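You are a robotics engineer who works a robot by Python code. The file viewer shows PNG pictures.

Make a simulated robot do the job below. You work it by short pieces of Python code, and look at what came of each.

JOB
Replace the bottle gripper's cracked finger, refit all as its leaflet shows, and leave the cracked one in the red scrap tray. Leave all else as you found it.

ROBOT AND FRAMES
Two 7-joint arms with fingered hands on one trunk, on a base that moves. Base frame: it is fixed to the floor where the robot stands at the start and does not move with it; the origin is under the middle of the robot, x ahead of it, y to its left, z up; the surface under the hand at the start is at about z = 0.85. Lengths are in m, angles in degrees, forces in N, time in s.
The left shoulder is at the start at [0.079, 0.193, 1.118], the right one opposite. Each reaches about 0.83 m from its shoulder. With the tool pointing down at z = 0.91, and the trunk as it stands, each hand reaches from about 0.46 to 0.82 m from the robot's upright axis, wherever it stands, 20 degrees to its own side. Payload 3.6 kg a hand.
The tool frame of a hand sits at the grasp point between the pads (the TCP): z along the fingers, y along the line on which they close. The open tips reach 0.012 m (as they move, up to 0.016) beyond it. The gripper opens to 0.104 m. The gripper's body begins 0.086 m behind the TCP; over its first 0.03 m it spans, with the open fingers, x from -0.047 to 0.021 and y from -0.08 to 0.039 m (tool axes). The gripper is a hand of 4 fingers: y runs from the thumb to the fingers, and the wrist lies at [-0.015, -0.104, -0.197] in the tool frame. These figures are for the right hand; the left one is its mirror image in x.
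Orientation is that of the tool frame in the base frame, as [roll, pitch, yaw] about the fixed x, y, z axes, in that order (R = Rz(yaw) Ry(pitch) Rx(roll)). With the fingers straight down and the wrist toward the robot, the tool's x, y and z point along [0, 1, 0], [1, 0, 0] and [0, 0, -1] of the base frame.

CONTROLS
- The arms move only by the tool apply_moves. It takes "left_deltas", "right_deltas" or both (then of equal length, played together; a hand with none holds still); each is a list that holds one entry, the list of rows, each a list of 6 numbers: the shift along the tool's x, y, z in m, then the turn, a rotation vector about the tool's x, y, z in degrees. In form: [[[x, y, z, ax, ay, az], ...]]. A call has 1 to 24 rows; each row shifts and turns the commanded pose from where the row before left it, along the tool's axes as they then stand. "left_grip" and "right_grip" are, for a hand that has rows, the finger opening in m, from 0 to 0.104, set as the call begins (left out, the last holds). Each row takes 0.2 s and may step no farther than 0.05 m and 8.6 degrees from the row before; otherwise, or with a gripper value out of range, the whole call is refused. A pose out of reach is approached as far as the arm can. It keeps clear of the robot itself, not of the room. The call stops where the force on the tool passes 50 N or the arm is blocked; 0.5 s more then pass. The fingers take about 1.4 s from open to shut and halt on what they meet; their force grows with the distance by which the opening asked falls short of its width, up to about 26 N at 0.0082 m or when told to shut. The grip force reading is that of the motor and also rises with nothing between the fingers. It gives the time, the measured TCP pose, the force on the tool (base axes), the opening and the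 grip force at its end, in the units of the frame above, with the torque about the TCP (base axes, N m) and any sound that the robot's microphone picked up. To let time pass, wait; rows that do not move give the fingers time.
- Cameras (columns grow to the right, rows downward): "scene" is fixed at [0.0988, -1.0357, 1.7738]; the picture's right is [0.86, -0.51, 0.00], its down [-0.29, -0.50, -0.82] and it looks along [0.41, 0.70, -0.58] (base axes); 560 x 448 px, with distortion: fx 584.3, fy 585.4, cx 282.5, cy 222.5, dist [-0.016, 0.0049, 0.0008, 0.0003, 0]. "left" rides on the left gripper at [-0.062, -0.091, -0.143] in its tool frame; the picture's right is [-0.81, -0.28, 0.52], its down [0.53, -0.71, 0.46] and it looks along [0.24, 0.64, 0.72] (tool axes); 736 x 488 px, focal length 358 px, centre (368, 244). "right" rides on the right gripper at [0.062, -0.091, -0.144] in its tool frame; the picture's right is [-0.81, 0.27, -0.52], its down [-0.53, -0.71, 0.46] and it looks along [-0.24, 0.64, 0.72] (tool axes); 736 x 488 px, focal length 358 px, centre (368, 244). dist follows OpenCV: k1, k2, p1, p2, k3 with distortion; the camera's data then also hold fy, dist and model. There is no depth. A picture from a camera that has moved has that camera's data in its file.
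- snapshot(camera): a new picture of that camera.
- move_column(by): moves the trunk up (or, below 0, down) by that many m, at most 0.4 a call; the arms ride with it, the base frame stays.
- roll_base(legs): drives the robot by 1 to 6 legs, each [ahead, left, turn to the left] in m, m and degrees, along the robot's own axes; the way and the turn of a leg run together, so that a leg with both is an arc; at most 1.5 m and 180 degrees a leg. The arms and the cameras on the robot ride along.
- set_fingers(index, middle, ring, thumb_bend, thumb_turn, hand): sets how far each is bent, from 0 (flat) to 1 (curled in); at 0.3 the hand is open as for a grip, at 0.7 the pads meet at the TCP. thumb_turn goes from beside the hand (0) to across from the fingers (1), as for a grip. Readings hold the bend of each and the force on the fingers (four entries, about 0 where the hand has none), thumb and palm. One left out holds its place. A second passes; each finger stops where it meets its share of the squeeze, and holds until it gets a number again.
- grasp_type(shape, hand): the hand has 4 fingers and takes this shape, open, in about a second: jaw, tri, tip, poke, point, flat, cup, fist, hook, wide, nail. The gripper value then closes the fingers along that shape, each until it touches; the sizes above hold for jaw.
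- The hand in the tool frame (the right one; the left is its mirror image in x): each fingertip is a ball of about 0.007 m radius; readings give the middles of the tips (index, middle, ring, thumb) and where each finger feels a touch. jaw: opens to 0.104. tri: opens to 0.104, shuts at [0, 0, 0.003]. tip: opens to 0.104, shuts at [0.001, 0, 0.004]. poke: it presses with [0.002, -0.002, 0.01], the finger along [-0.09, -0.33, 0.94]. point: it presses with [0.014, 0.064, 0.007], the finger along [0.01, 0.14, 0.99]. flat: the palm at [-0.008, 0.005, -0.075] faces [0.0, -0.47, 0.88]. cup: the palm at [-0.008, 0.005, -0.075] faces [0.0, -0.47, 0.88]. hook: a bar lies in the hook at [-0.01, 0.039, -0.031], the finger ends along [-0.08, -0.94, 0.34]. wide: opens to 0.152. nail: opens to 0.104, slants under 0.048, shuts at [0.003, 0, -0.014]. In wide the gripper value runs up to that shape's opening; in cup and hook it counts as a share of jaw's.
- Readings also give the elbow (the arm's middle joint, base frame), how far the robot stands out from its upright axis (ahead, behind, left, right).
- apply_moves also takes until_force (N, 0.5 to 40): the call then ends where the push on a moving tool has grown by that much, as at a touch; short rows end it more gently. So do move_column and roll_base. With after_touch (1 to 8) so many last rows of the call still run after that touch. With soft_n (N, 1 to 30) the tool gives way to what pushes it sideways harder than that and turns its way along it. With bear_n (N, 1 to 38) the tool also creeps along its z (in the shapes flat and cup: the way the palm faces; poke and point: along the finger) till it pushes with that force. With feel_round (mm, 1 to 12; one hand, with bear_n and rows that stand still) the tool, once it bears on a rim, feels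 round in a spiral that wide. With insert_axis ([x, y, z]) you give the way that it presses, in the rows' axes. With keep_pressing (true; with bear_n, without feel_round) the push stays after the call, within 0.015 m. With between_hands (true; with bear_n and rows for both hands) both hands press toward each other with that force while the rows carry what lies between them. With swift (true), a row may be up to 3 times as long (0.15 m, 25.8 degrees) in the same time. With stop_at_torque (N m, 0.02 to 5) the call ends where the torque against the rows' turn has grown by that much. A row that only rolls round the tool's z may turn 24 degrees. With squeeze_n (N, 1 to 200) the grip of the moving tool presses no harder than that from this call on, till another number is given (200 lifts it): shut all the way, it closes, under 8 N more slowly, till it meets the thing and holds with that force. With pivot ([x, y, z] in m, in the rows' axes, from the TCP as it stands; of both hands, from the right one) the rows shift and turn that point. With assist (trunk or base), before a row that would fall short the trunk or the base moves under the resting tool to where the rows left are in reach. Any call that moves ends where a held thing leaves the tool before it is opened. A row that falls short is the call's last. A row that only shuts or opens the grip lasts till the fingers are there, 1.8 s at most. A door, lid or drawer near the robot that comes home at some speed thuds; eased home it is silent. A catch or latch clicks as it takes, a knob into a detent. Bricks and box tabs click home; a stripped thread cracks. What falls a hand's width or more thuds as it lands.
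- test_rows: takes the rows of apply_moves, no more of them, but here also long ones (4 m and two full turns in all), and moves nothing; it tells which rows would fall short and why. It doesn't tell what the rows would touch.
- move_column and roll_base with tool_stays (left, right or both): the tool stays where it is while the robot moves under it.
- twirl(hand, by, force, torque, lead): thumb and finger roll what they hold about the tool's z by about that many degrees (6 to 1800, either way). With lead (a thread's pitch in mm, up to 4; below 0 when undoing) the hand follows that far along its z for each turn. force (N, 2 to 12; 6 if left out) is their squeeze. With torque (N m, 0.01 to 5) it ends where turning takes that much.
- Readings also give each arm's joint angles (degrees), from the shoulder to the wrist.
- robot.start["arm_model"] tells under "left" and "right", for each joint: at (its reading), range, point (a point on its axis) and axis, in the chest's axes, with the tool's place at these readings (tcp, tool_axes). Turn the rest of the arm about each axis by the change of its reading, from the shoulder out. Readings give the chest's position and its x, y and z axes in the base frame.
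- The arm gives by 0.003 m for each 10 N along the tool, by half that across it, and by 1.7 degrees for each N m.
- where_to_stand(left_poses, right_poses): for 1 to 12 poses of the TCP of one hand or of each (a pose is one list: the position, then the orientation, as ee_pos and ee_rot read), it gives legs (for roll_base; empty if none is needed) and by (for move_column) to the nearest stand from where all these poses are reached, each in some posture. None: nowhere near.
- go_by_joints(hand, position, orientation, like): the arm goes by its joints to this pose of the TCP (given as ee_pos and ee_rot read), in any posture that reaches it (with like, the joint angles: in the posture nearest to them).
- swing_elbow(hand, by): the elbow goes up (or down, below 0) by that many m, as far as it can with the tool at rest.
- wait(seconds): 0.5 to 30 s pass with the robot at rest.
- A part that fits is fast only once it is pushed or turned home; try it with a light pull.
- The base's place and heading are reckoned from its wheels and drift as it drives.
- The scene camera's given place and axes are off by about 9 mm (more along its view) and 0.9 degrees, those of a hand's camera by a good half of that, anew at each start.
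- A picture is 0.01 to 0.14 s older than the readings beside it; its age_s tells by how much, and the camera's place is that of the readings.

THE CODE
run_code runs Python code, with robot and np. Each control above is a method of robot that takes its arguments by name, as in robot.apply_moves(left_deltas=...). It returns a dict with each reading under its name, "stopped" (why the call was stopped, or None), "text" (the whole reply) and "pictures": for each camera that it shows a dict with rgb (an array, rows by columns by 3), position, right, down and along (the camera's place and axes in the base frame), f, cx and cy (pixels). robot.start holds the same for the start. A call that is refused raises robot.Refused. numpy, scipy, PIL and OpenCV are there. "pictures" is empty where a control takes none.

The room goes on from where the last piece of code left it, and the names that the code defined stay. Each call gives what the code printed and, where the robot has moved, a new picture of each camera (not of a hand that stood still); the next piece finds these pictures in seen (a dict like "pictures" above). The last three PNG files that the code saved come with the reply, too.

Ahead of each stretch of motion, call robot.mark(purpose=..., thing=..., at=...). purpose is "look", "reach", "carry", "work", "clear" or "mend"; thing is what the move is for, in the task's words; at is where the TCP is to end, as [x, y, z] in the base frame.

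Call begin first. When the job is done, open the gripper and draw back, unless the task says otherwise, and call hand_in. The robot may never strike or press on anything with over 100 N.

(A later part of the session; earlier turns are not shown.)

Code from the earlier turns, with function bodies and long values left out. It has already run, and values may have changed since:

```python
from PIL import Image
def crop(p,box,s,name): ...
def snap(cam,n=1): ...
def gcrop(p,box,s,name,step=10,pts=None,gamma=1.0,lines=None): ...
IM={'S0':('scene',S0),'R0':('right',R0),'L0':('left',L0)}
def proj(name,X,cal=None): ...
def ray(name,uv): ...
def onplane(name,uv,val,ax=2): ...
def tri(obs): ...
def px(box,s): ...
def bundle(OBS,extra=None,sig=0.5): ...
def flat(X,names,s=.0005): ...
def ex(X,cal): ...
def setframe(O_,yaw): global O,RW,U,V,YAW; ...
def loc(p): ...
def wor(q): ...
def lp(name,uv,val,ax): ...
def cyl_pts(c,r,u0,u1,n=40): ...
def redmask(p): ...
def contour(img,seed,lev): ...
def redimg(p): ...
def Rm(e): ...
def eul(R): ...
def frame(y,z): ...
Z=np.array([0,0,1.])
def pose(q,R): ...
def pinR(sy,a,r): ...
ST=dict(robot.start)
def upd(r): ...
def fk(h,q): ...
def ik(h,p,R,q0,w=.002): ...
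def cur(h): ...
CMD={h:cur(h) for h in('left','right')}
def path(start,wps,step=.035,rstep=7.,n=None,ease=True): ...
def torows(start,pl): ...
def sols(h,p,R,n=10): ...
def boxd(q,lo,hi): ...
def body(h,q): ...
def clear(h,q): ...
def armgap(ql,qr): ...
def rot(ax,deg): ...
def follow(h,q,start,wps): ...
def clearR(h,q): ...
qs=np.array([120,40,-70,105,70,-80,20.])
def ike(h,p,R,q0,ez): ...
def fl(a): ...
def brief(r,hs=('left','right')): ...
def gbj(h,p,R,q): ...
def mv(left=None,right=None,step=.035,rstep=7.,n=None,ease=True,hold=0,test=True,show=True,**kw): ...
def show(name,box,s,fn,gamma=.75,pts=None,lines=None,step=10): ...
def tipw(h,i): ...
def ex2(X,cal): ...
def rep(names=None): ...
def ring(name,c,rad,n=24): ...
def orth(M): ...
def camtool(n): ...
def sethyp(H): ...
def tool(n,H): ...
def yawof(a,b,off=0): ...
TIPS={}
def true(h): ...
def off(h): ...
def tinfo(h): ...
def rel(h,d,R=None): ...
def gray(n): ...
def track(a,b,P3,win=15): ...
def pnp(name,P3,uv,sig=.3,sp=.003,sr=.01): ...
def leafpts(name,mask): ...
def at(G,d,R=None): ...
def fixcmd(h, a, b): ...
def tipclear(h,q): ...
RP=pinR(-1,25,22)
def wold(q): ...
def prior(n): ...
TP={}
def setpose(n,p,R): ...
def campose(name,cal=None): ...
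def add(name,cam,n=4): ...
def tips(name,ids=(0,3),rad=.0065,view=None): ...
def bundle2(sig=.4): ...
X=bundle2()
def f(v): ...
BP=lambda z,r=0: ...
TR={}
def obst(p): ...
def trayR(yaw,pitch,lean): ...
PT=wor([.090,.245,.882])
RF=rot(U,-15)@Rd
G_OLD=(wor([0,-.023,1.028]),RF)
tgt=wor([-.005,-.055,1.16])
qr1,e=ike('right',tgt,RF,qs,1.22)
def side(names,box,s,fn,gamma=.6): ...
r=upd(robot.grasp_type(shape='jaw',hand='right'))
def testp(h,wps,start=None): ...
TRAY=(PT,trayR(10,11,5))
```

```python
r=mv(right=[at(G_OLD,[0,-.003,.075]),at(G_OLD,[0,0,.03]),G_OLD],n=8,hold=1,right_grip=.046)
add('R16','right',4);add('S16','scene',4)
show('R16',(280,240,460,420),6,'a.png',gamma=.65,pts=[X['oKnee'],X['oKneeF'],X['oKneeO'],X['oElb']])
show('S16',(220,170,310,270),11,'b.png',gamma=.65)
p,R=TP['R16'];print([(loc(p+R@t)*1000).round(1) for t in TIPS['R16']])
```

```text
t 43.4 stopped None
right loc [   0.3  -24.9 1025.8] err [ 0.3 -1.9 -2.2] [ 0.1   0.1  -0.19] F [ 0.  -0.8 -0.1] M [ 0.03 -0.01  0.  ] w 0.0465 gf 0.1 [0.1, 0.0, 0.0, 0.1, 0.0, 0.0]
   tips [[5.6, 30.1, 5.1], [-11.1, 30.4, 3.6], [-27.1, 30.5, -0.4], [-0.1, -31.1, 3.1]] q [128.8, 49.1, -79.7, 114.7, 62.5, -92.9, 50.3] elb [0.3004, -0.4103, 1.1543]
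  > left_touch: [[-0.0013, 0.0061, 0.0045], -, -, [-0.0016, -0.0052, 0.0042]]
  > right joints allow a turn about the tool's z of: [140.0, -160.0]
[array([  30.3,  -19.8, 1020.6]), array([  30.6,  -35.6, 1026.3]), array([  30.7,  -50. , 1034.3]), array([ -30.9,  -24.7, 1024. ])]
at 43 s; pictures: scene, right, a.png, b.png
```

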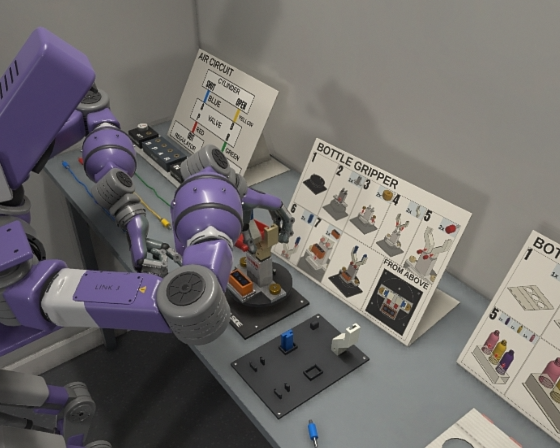

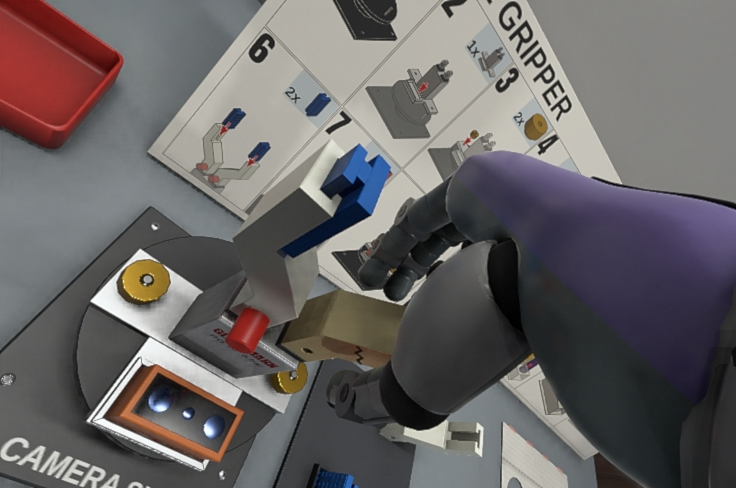

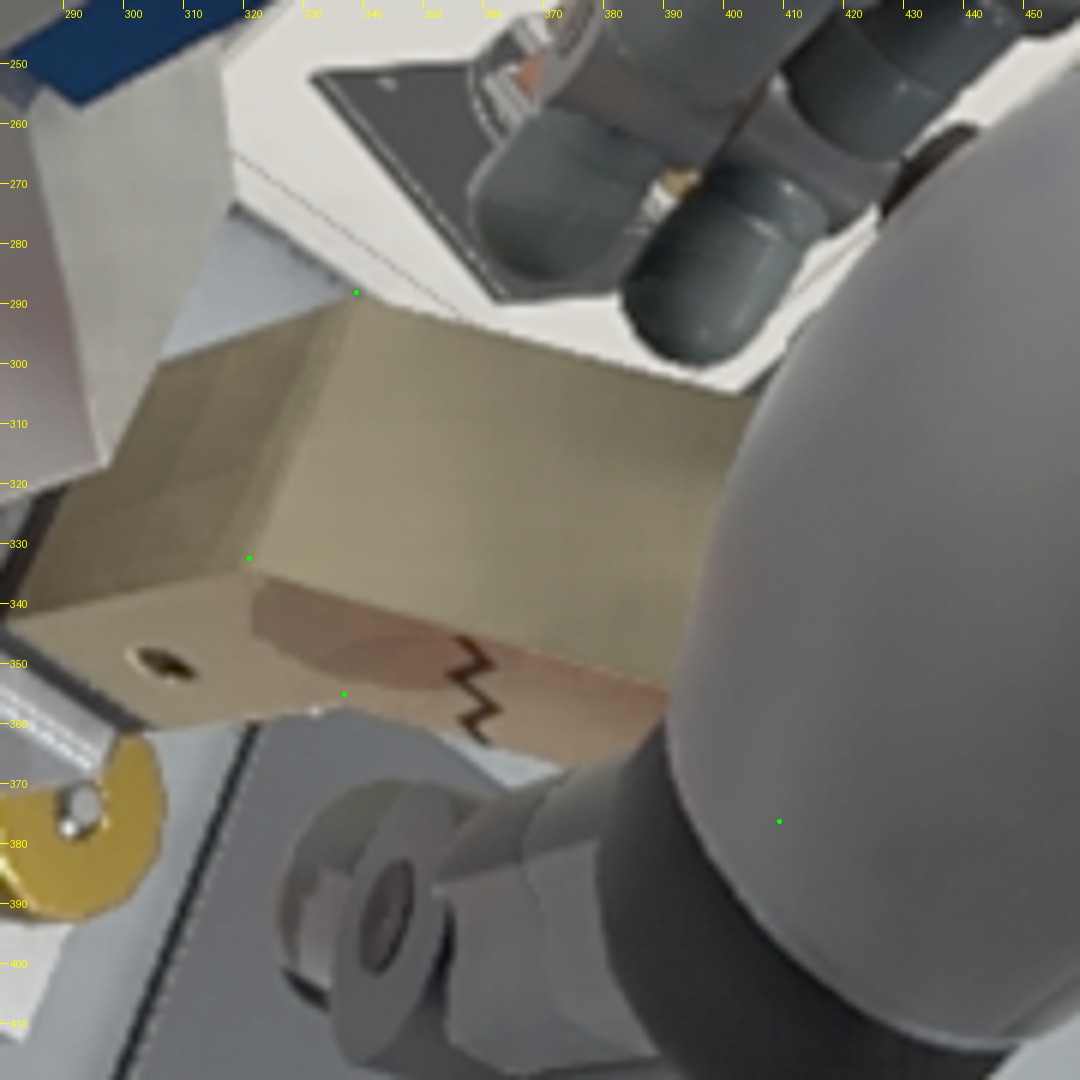

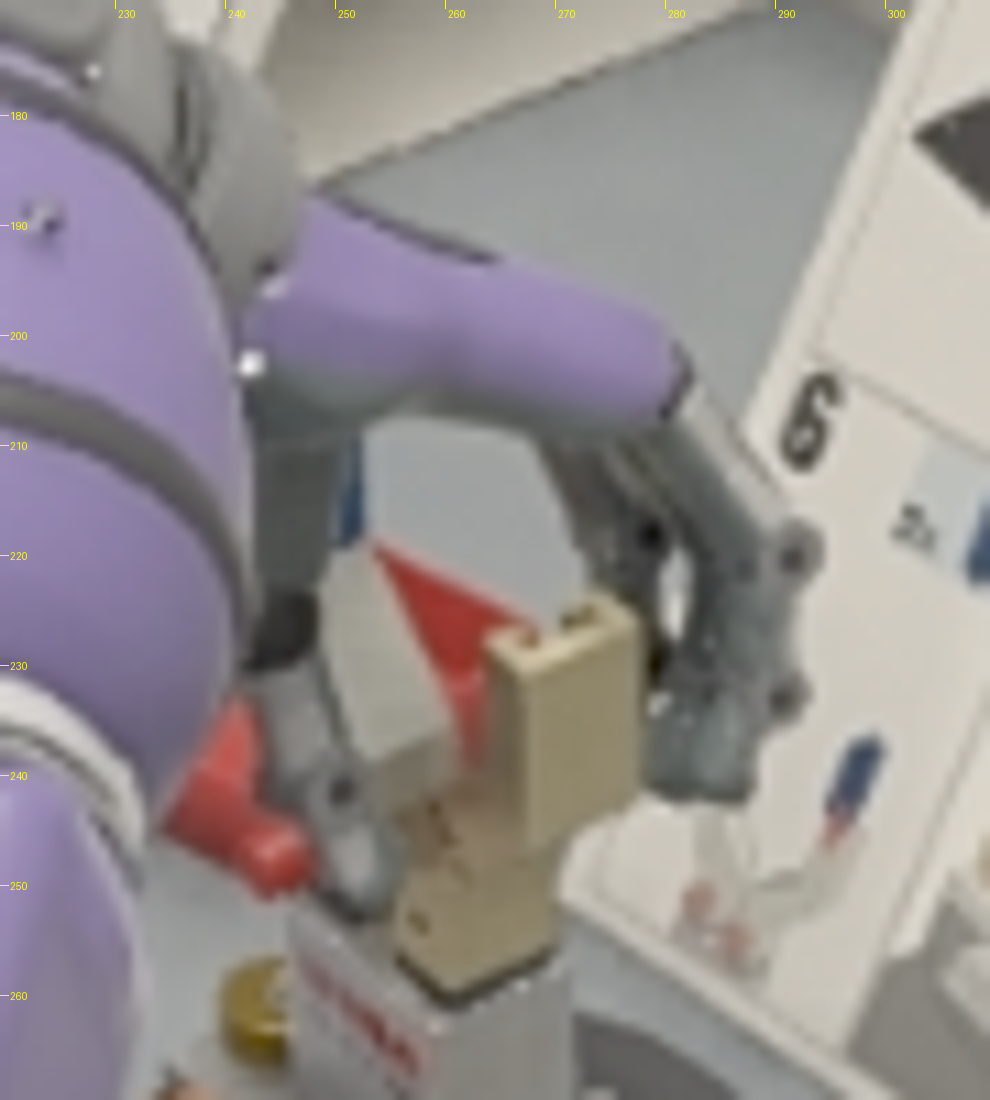

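```python
G_OLD=at(G_OLD,[0,.0008,.001])
r=mv(right=[G_OLD],n=1,hold=5,right_grip=0.0,squeeze_n=14)
add('R17','right',4)
robot.mark(purpose='work',thing='cracked finger',at=fl(at(G_OLD,[0,0,.034])[0]))
r=mv(right=[at(G_OLD,[0,0,.034])],n=6,until_force=12)
if r['stopped']: fixcmd('right',G_OLD,CMD['right'])
add('R18','right',4);add('S18','scene',6)
side(['R17','R18'],(250,260,410,400),5,'a.png')
show('S18',(220,170,310,280),10,'b.png',gamma=.65)
```

```text
t 45.0 stopped None
right loc [   0.4  -21.7 1027.5] err [ 0.4  0.5 -1.5] [ 0.    0.1  -0.09] F [ 1.2 -0.   0.3] M [-0.04 -0.03  0.06] w 0.0214 gf 13.3 [7.3, 2.8, 2.8, 0.1, 12.2, 0.1]
   tips [[6.5, 15.6, 4.2], [-10.7, 16.6, 4.3], [-28.2, 15.6, 0.5], [-0.2, -20.1, 3.3]] q [129.0, 48.8, -79.6, 114.7, 62.6, -93.2, 50.3] elb [0.3034, -0.4087, 1.156]
  > left_touch: [[-0.0028, 0.0061, 0.0037], -, -, [-0.0018, -0.0069, 0.0041]]
  > right_touch: [[0.0056, 0.0117, 0.0037], [-0.0097, 0.0108, 0.0037], [-0.027, 0.0096, 0.0013], [-0.0001, -0.0149, 0.0023]]
  > right joints allow a turn about the tool's z of: [140.0, -160.0]
t 46.7 stopped None
right loc [  -1.7  -20.9 1064.2] err [-1.7  1.3  1.2] [ 0.1   0.1  -0.19] F [-1.2 -0.1  0.4] M [ 0.01 -0.02  0.02] w 0.0201 gf 13.9 [7.6, 3.3, 2.3, 0.0, 13.3, 0.0]
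   tips [[4.9, 15.7, 3.7], [-10.7, 16.6, 4.3], [-28.2, 15.6, 0.5], [-0.2, -20.1, 3.3]] q [132.2, 47.2, -76.9, 112.1, 66.2, -96.5, 48.1] elb [0.3101, -0.4023, 1.1674]
  > left_touch: [[-0.0023, 0.0058, 0.0041], -, -, [-0.0015, -0.0058, 0.0038]]
  > right_touch: [[0.0061, 0.0118, 0.0041], [-0.0109, 0.0108, 0.0039], [-0.0277, 0.0104, 0.0014], [-0.0003, -0.0152, 0.0026]]
  > right joints allow a turn about the tool's z of: [130.0, -140.0]
at 47 s; pictures: scene, right, a.png, b.png
```

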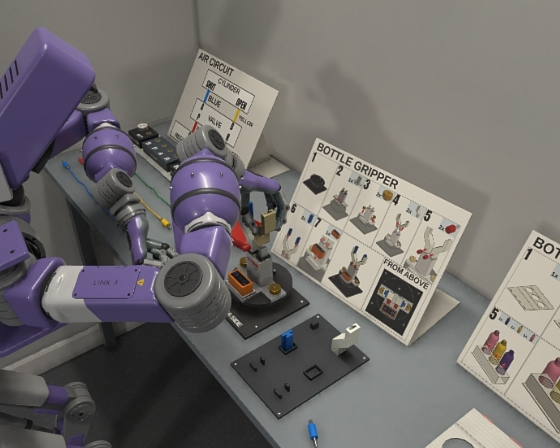

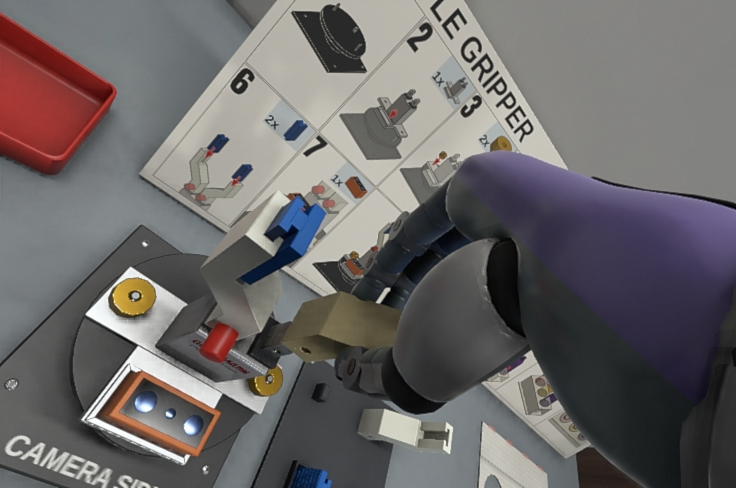

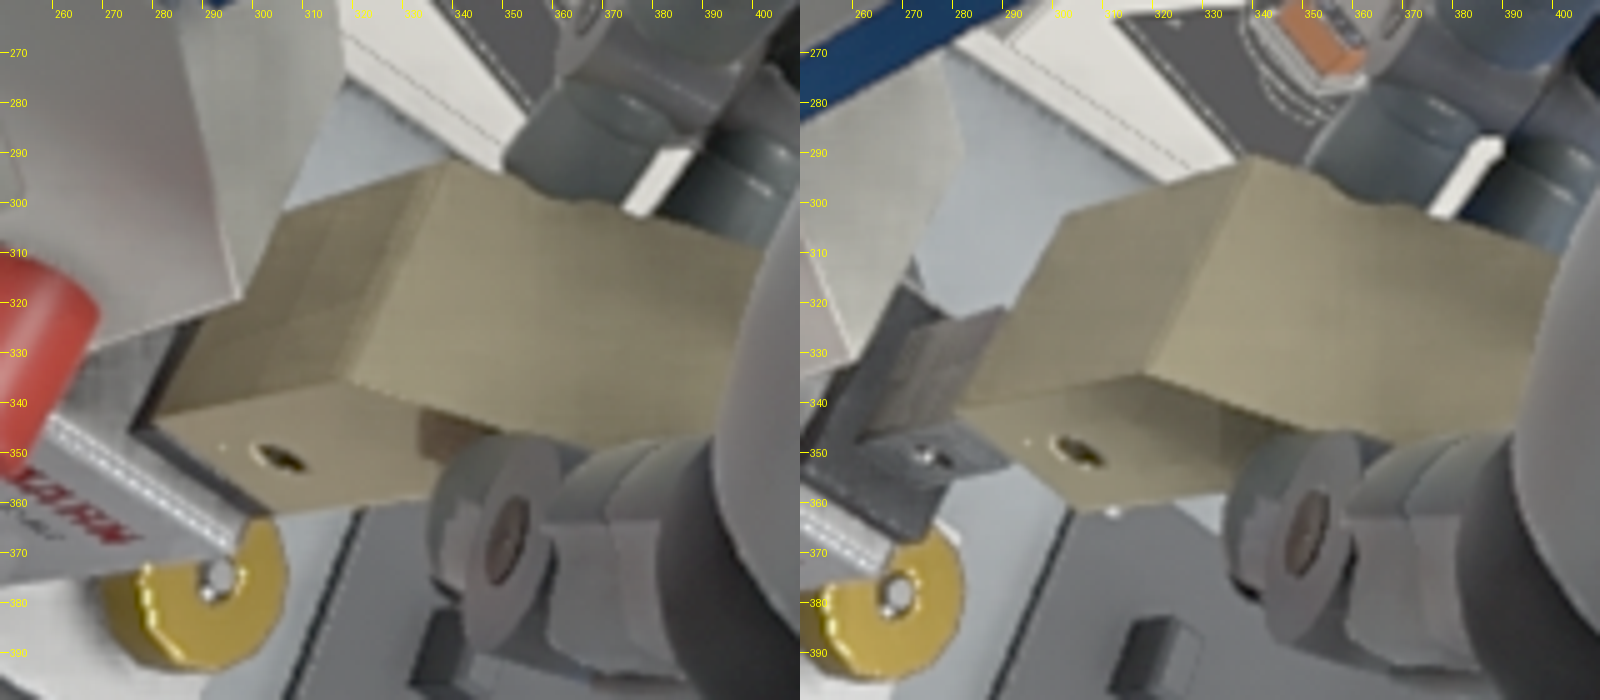

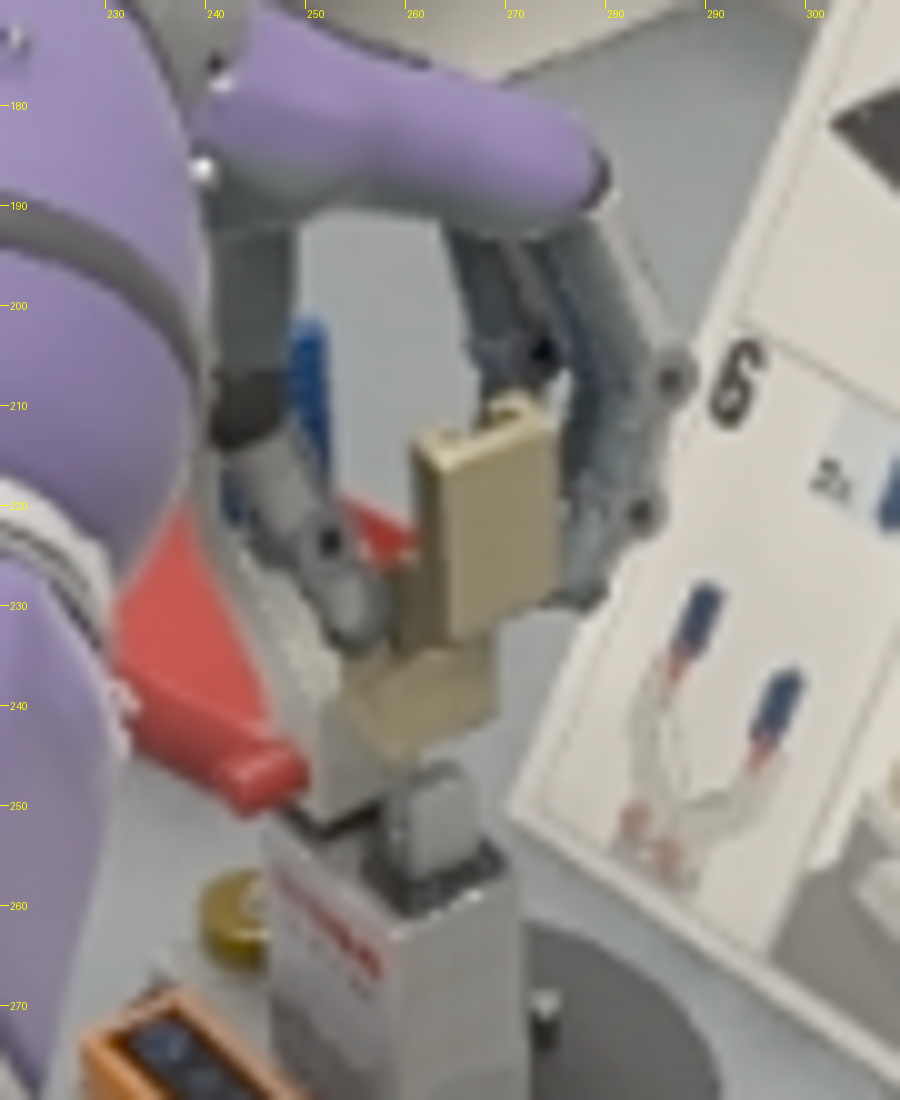

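```python
FOOT_T=RF.T@(RW@np.array([-.002,-.0038,-.046]))   # middle of the foot's outer edge, tool frame
RT=trayR(13,12,7)
foot=wor([.086,.274,.8565+.013*np.sin(np.radians(12))])
TD=(foot-RT@FOOT_T,RT);print(loc(TD[0]))
def arc(deg):
    return (foot+rot(RT[:,1],deg)@(TD[0]-foot),RT)
print([loc(arc(d)[0]) for d in (12,24,36)])
wps=[at(G_OLD,[.008,0,.085]),(wor([.04,.04,1.148]),trayR(3,3,-10)),(wor([.085,.19,1.115]),trayR(10,10,0)),at(TD,[0,0,.11]),at(TD,[0,0,.045])]
ql=np.array(ST['left_joint angles'])
for ez in (1.13,1.2):
    q=np.array(ST['right_joint angles'])
    for p_,R_ in path(CMD['right'],wps,n=7)+[TD,arc(36)]:
        q,e=ike('right',p_,R_,q,ez);print(ez,(loc(p_)*1000).round(),np.round(q),clear('right',q),armgap(ql,q))
print(testp('right',wps+[TD,arc(36)]))
```

```text
[0.0999 0.2631 0.9019]
[array([0.1011, 0.2543, 0.8982]), array([0.1018, 0.2464, 0.8927]), array([0.1018, 0.2397, 0.8858])]
1.13 [   9.  -22. 1117.] [ 119.   37.  -49.  104.   56. -114.   35.] {'fix': 0.092, 'bot': 0.248, 'tab': 0.211, 'leaf': 0.228} 0.162
1.13 [  38.   34. 1148.] [ 124.   25.  -48.   90.   55. -115.   32.] {'fix': 0.12, 'bot': 0.26, 'tab': 0.232, 'leaf': 0.211} 0.141
1.13 [  63.  108. 1140.] [ 122.   10.  -43.   78.   49. -115.   30.] {'fix': 0.099, 'bot': 0.235, 'tab': 0.226, 'leaf': 0.174} 0.105
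1.13 [  84.  185. 1118.] [ 119.   -5.  -32.   64.   35. -113.   24.] {'fix': 0.071, 'bot': 0.173, 'tab': 0.21, 'leaf': 0.143} 0.056
1.13 [  96.  242. 1067.] [ 119.   -6.  -47.   58.   49. -100.   32.] {'fix': 0.061, 'bot': 0.152, 'tab': 0.21, 'leaf': 0.133} 0.053
1.13 [ 100.  263. 1004.] [121.  -1. -68.  58.  67. -85.  39.] {'fix': 0.047, 'bot': 0.126, 'tab': 0.195, 'leaf': 0.121} 0.062
1.13 [100. 263. 947.] [123.   3. -84.  62.  76. -73.  43.] {'fix': 0.029, 'bot': 0.089, 'tab': 0.138, 'leaf': 0.109} 0.069
1.13 [100. 263. 902.] [124.   3. -95.  62.  82. -63.  46.] {'fix': 0.016, 'bot': 0.067, 'tab': 0.093, 'leaf': 0.102} 0.07
1.13 [102. 240. 886.] [124.   6. -99.  64.  84. -60.  45.] {'fix': -0.002, 'bot': 0.054, 'tab': 0.077, 'leaf': 0.077} 0.079
1.2 [   9.  -22. 1117.] [139.  44. -77. 104.  71. -98.  43.] {'fix': 0.092, 'bot': 0.248, 'tab': 0.286, 'leaf': 0.228} 0.185
1.2 [  38.   34. 1148.] [ 135.   31.  -67.   90.   70. -103.   39.] {'fix': 0.12, 'bot': 0.26, 'tab': 0.276, 'leaf': 0.21} 0.169
1.2 [  63.  108. 1140.] [ 134.   19.  -65.   78.   70. -102.   38.] {'fix': 0.132, 'bot': 0.235, 'tab': 0.271, 'leaf': 0.174} 0.143
1.2 [  84.  185. 1118.] [134.   8. -68.  64.  73. -96.  37.] {'fix': 0.118, 'bot': 0.203, 'tab': 0.269, 'leaf': 0.143} 0.123
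1.2 [  96.  242. 1067.] [135.   2. -81.  58.  83. -83.  39.] {'fix': 0.103, 'bot': 0.167, 'tab': 0.26, 'leaf': 0.133} 0.112
1.2 [ 100.  263. 1004.] [137.   1. -98.  58.  96. -68.  41.] {'fix': 0.083, 'bot': 0.126, 'tab': 0.195, 'leaf': 0.121} 0.109
1.2 [100. 263. 947.] [ 138.    0. -113.   62.  104.  -56.   43.] {'fix': 0.06, 'bot': 0.089, 'tab': 0.138, 'leaf': 0.109} 0.102
1.2 [100. 263. 902.] [ 139.   -3. -125.   62.  113.  -45.   43.] {'fix': 0.047, 'bot': 0.067, 'tab': 0.093, 'leaf': 0.102} 0.088
1.2 [102. 240. 886.] [ 139.   -1. -129.   64.  115.  -42.   41.] {'fix': 0.031, 'bot': 0.054, 'tab': 0.077, 'leaf': 0.077} 0.093
every row is in reach
at 47 s; pictures: scene
```

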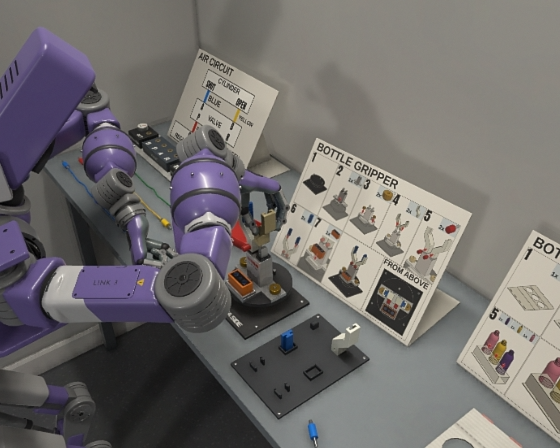

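```python
foot=wor([.074,.274,.8565+.013*np.sin(np.radians(12))]);TD=(foot-RT@FOOT_T,RT)
wps=[at(G_OLD,[.008,0,.085]),(wor([.04,.04,1.148]),trayR(3,3,-10)),(wor([.08,.19,1.115]),trayR(10,10,0)),at(TD,[0,0,.09])]
robot.mark(purpose='carry',thing='cracked finger',at=fl(arc(34)[0]))
r=mv(right=wps,step=.035)
q=np.array(ST['right_joint angles']);print(clear('right',q),armgap(np.array(ST['left_joint angles']),q))
add('R19','right',4)
show('R19',(180,200,460,480),4,'a.png',gamma=.7,pts=list(TR.values())+[foot])
```

```text
t 50.2 stopped None
right loc [ 87.7 263.5 991.5] err [-0.2  0.3 -0.4] [-0.11 -0.21 -0.13] F [ 0.2  0.7 -0.1] M [0.03 0.03 0.01] w 0.02 gf 14.1 [7.3, 3.6, 2.5, 0.0, 13.4, 0.1]
   tips [[4.9, 15.7, 3.7], [-10.7, 16.6, 4.3], [-27.7, 14.8, 0.3], [-0.2, -20.1, 3.3]] q [123.9, 3.0, -76.8, 64.6, 74.1, -80.2, 44.2] elb [0.3898, -0.1794, 1.1387]
  > left_touch: [[-0.0016, 0.0071, 0.0039], -, -, [-0.0018, -0.0056, 0.0037]]
  > right_touch: [[0.0057, 0.0118, 0.0037], [-0.0105, 0.0101, 0.0037], [-0.028, 0.0101, 0.0007], [0.0003, -0.0143, 0.0034]]
  > right joints allow a turn about the tool's z of: [50.0, -60.0]
{'fix': 0.053, 'bot': 0.109, 'tab': 0.185, 'leaf': 0.127} 0.078
at 50 s; pictures: scene, right, a.png
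```

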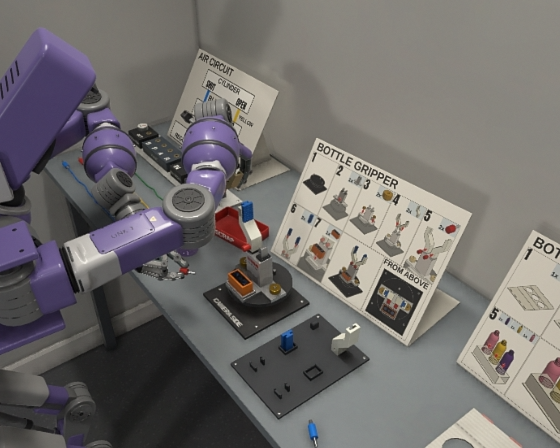

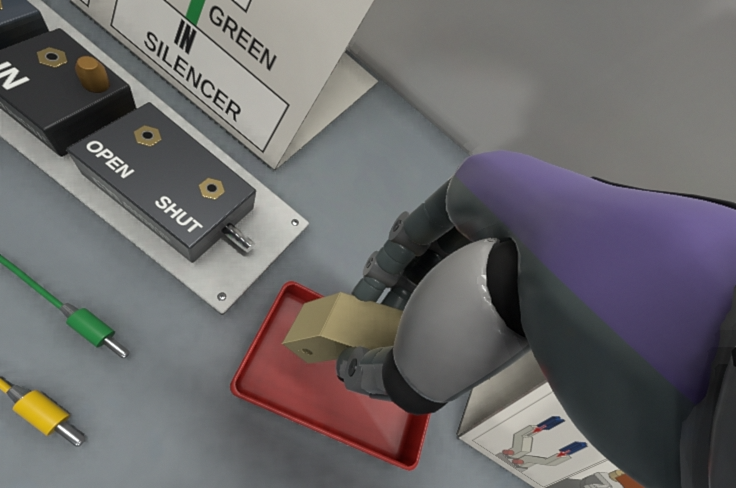

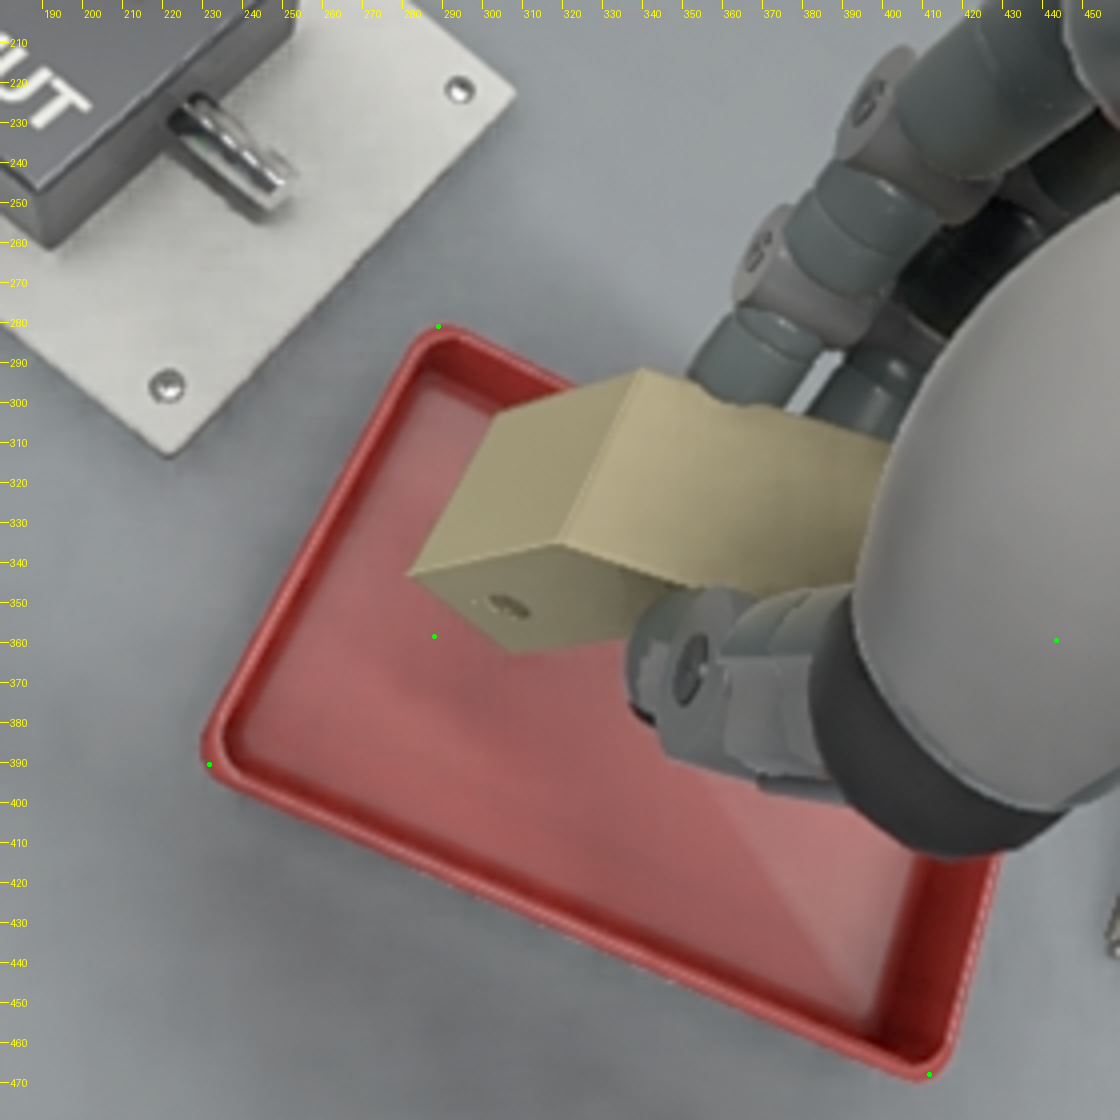

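```python
r=upd(robot.swing_elbow(hand='right',by=.10));brief(r,['right'])
q=np.array(ST['right_joint angles']);print(clear('right',q))
if ST['right_elbow'][2]>1.21:
    r=mv(right=[at(TD,[0,0,.012])],n=4,right_grip=0.0,squeeze_n=8)
    q=np.array(ST['right_joint angles']);print(clear('right',q))
    a=CMD['right']
    r=mv(right=[at(TD,[0,0,-.006])],n=4,until_force=2.0,ease=False)
    if r['stopped']: fixcmd('right',a,CMD['right'])
    q=np.array(ST['right_joint angles']);print(clear('right',q))
    add('R20','right',4);show('R20',(200,200,500,480),4,'a.png',gamma=.7)
```

```text
t 51.6 stopped None
right loc [ 87.8 263.6 991.4] err [-0.1  0.4 -0.5] [-0.11 -0.21 -0.13] F [ 0.1  0.5 -0.3] M [ 0.04 -0.   -0.03] w 0.0199 gf 14.7 [7.1, 3.9, 2.8, 0.0, 13.9, 0.0]
   tips [[4.9, 15.7, 3.7], [-10.7, 16.6, 4.3], [-27.0, 15.2, 0.0], [-0.4, -19.4, 2.7]] q [145.2, 1.0, -114.0, 64.6, 109.9, -57.4, 43.4] elb [0.3695, -0.1726, 1.2333]
  > left_touch: [[-0.0013, 0.0067, 0.0048], -, -, [-0.0023, -0.0059, 0.0043]]
  > right_touch: [[0.0054, 0.0108, 0.0039], [-0.0111, 0.0112, 0.004], [-0.0265, 0.0104, 0.0004], [-0.0015, -0.0145, 0.0022]]
{'fix': 0.098, 'bot': 0.109, 'tab': 0.185, 'leaf': 0.126}
t 52.9 stopped None
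right loc [ 86.7 263.6 915.4] err [-1.2  0.5  1.5] [-0.11 -0.21 -0.13] F [-0.6  0.3 -0.2] M [ 0.    0.01 -0.02] w 0.0192 gf 7.5 [4.6, 1.8, 1.9, 0.0, 8.2, 0.0]
   tips [[5.7, 16.5, 3.7], [-10.0, 16.4, 4.0], [-28.0, 16.0, 0.2], [-0.4, -19.4, 2.7]] q [139.8, 0.4, -118.8, 67.6, 104.8, -49.5, 48.0] elb [0.3795, -0.1685, 1.1992]
  > left_touch: [[-0.0017, 0.0074, 0.0042], -, -, [-0.0028, -0.006, 0.0044]]
  > right_touch: [[0.0058, 0.011, 0.0042], [-0.01, 0.0111, 0.0045], [-0.0283, 0.0111, -0.0003], [-0.0007, -0.0147, 0.0031]]
  > right joints allow a turn about the tool's z of: [50.0, -60.0]
{'fix': 0.051, 'bot': 0.064, 'tab': 0.108, 'leaf': 0.11}
t 54.0 stopped None
right loc [ 87.3 263.9 896.9] err [-0.6  0.8  1. ] [-0.01 -0.19 -0.13] F [-0.6 -0.   0.7] M [-0.02 -0.03  0.02] w 0.0191 gf 7.6 [4.8, 1.8, 1.4, 0.1, 8.2, 0.0]
   tips [[5.7, 16.5, 3.7], [-10.7, 15.7, 3.9], [-28.0, 16.0, 0.2], [-0.4, -19.4, 2.7]] q [137.9, 0.2, -119.6, 67.6, 103.0, -48.0, 49.1] elb [0.3819, -0.1709, 1.1921]
  > left_touch: [[-0.0021, 0.007, 0.0044], -, -, [-0.0018, -0.0057, 0.0048]]
  > right_touch: [[0.0065, 0.0108, 0.004], [-0.0112, 0.0118, 0.0042], [-0.0281, 0.0106, 0.0], [-0.0011, -0.015, 0.0029]]
  > right joints allow a turn about the tool's z of: [50.0, -60.0]
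{'fix': 0.04, 'bot': 0.055, 'tab': 0.089, 'leaf': 0.106}
at 54 s; pictures: scene, right, a.png
```

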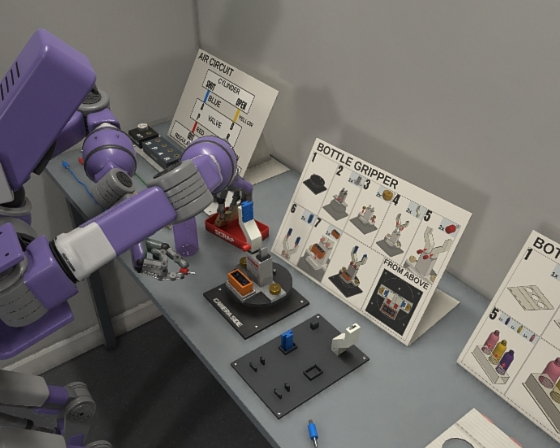

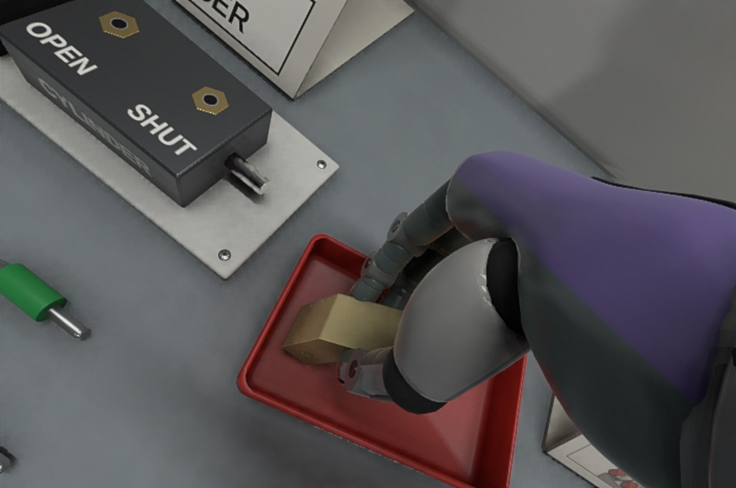

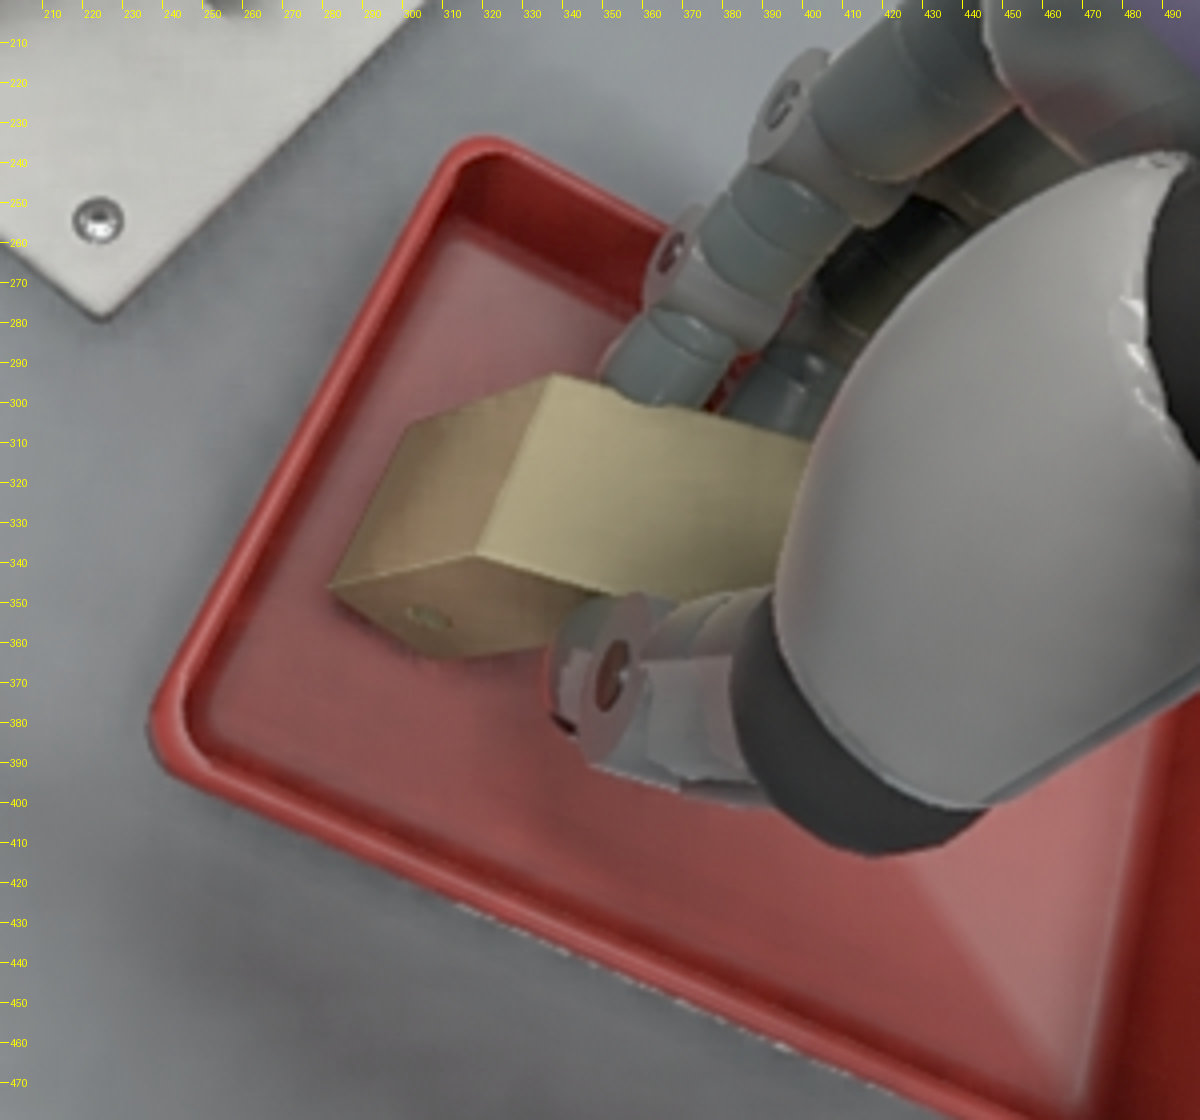

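```python
dz=np.array([0,0,-.0085])
A=[(arc(d)[0]+dz,RT) for d in (4,13,23,33)]
q,e=ike('right',*A[-1],np.array(ST['right_joint angles']),1.183);print(clear('right',q),loc(A[-1][0]))
a=CMD['right']
r=mv(right=A,n=6,until_force=5,right_grip=0.0,squeeze_n=3,ease=False)
if r['stopped']: CMD['right']=(cur('right')[0],RT)
add('R21','right',4);add('S21','scene',4);show('R21',(200,200,500,480),4,'a.png',gamma=.7);show('S21',(190,160,290,260),10,'b.png')
```

```text
{'fix': 0.02, 'bot': 0.042, 'tab': 0.07, 'leaf': 0.082} [0.0899 0.2412 0.8791]
t 55.7 stopped None
right loc [ 89.7 240.9 879.5] err [-0.1 -0.4  0.4] [-0.01 -0.19 -0.13] F [-0.2  0.2  0.1] M [ 0.03 -0.04  0.  ] w 0.0203 gf 3.2 [2.7, 0.9, 0.3, 0.1, 3.5, 0.0]
   tips [[5.7, 16.5, 3.7], [-11.4, 16.8, 3.6], [-28.0, 16.0, 0.2], [0.1, -21.1, 3.1]] q [133.5, 4.1, -117.5, 69.1, 97.2, -47.8, 49.2] elb [0.3873, -0.1906, 1.1776]
  > left_touch: [[-0.0016, 0.0068, 0.0042], -, -, [-0.0023, -0.0059, 0.0036]]
  > right_touch: [[0.0066, 0.0111, 0.0042], [-0.0099, 0.0097, 0.0036], [-0.0288, 0.01, 0.0025], [0.0003, -0.0147, 0.0036]]
  > right joints allow a turn about the tool's z of: [60.0, -60.0]
at 56 s; pictures: scene, right, a.png, b.png
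```

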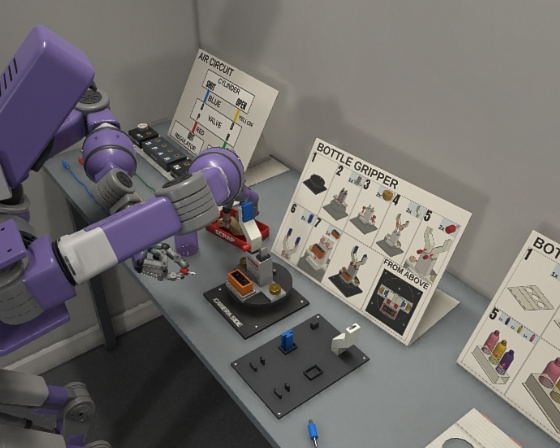

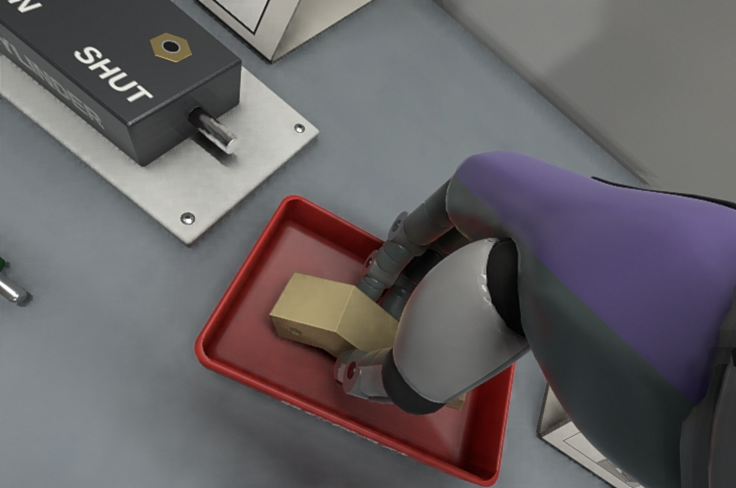

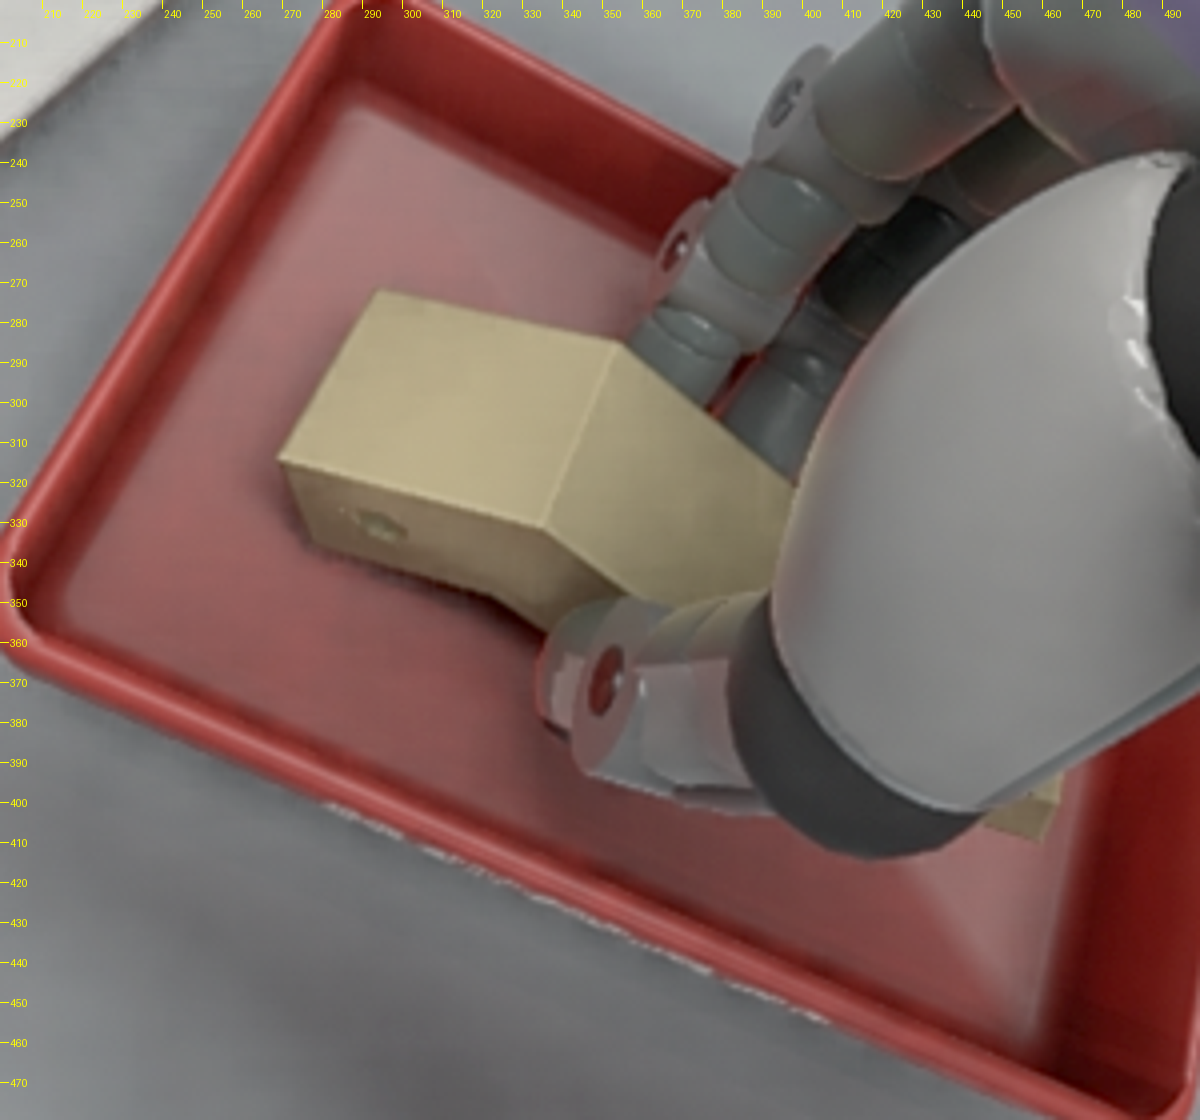

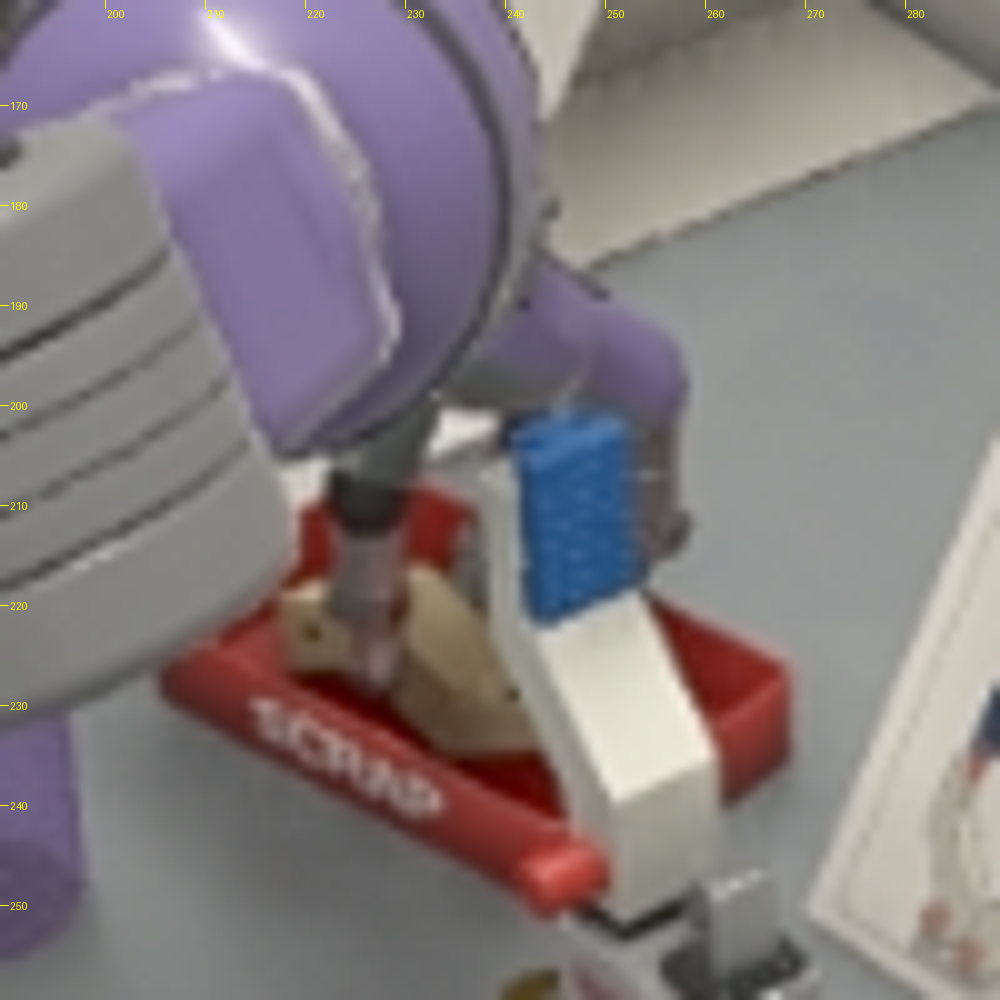

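```python
robot.mark(purpose='clear',thing='cracked finger',at=fl(rel('right',[0,.01,.15])[0]))
r=mv(right=[CMD['right']],n=1,hold=2,right_grip=.038,show=False)
r=mv(right=[rel('right',[.002,.004,.06]),rel('right',[0,.0,.16],trayR(10,9,3))],n=6)
add('R22','right',4);show('R22',(200,200,500,480),4,'a.png',gamma=.7)
G_NEW=at(G_OLD,[.035,-.211,-.1277])
ql=np.array(ST['left_joint angles']);qO=ike('right',*G_OLD,qs,1.16)[0]
for yaw,tp in [(-20,[-.11,.02,.985]),(-25,[-.115,.03,.98]),(-10,[-.10,.01,.99])]:
    R=rot(Z,yaw)@RP;q,e=ike('left',wor(tp),R,ql,1.145)
    IM['_']=IM['L14'];setpose('_',wor(tp),R)
    print(yaw,tp,np.round(q),clear('left',q),armgap(q,qO),proj('_',wor([[0,-.016,1.0],[0,-.016,1.03],[.035,-.227,.87]])).round().tolist(),testp('left',[(wor(tp),R)]))
```

```text
t 59.5 stopped None
right loc [  89.8  240.  1040.8] err [-0.  -1.3  1.7] [ 0.25 -0.07  0.2 ] F [-0.4  0.   0.3] M [-0.03  0.    0.02] w 0.0392 gf 0.1 [0.0, 0.0, 0.1, 0.1, 0.0, 0.0]
   tips [[6.5, 26.3, 3.4], [-11.4, 26.2, 3.6], [-27.6, 26.4, -1.0], [-0.1, -27.6, 3.1]] q [148.9, 4.0, -108.9, 66.8, 103.9, -64.0, 45.9] elb [0.3636, -0.188, 1.2544]
  > left_touch: [[-0.0021, 0.0068, 0.0043], -, -, [-0.002, -0.0059, 0.0036]]
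  > right joints allow a turn about the tool's z of: [50.0, -70.0]
-20 [-0.11, 0.02, 0.985] [127.   8. -95. 128.  34. -75.  -7.] {'fix': 0.11, 'bot': 0.09, 'tab': 0.137, 'leaf': 0.322} 0.087 [[376.0, 409.0], [342.0, 440.0], [372.0, 249.0]] every row is in reach
-25 [-0.115, 0.03, 0.98] [127.  12. -96. 131.  33. -69.  -9.] {'fix': 0.112, 'bot': 0.096, 'tab': 0.132, 'leaf': 0.323} 0.091 [[375.0, 421.0], [341.0, 452.0], [377.0, 268.0]] every row is in reach
-10 [-0.1, 0.01, 0.99] [127.   1. -93. 121.  35. -84.  -2.] {'fix': 0.104, 'bot': 0.082, 'tab': 0.142, 'leaf': 0.316} 0.085 [[369.0, 385.0], [334.0, 415.0], [358.0, 212.0]] every row is in reach
at 60 s; pictures: scene, right, a.png
```

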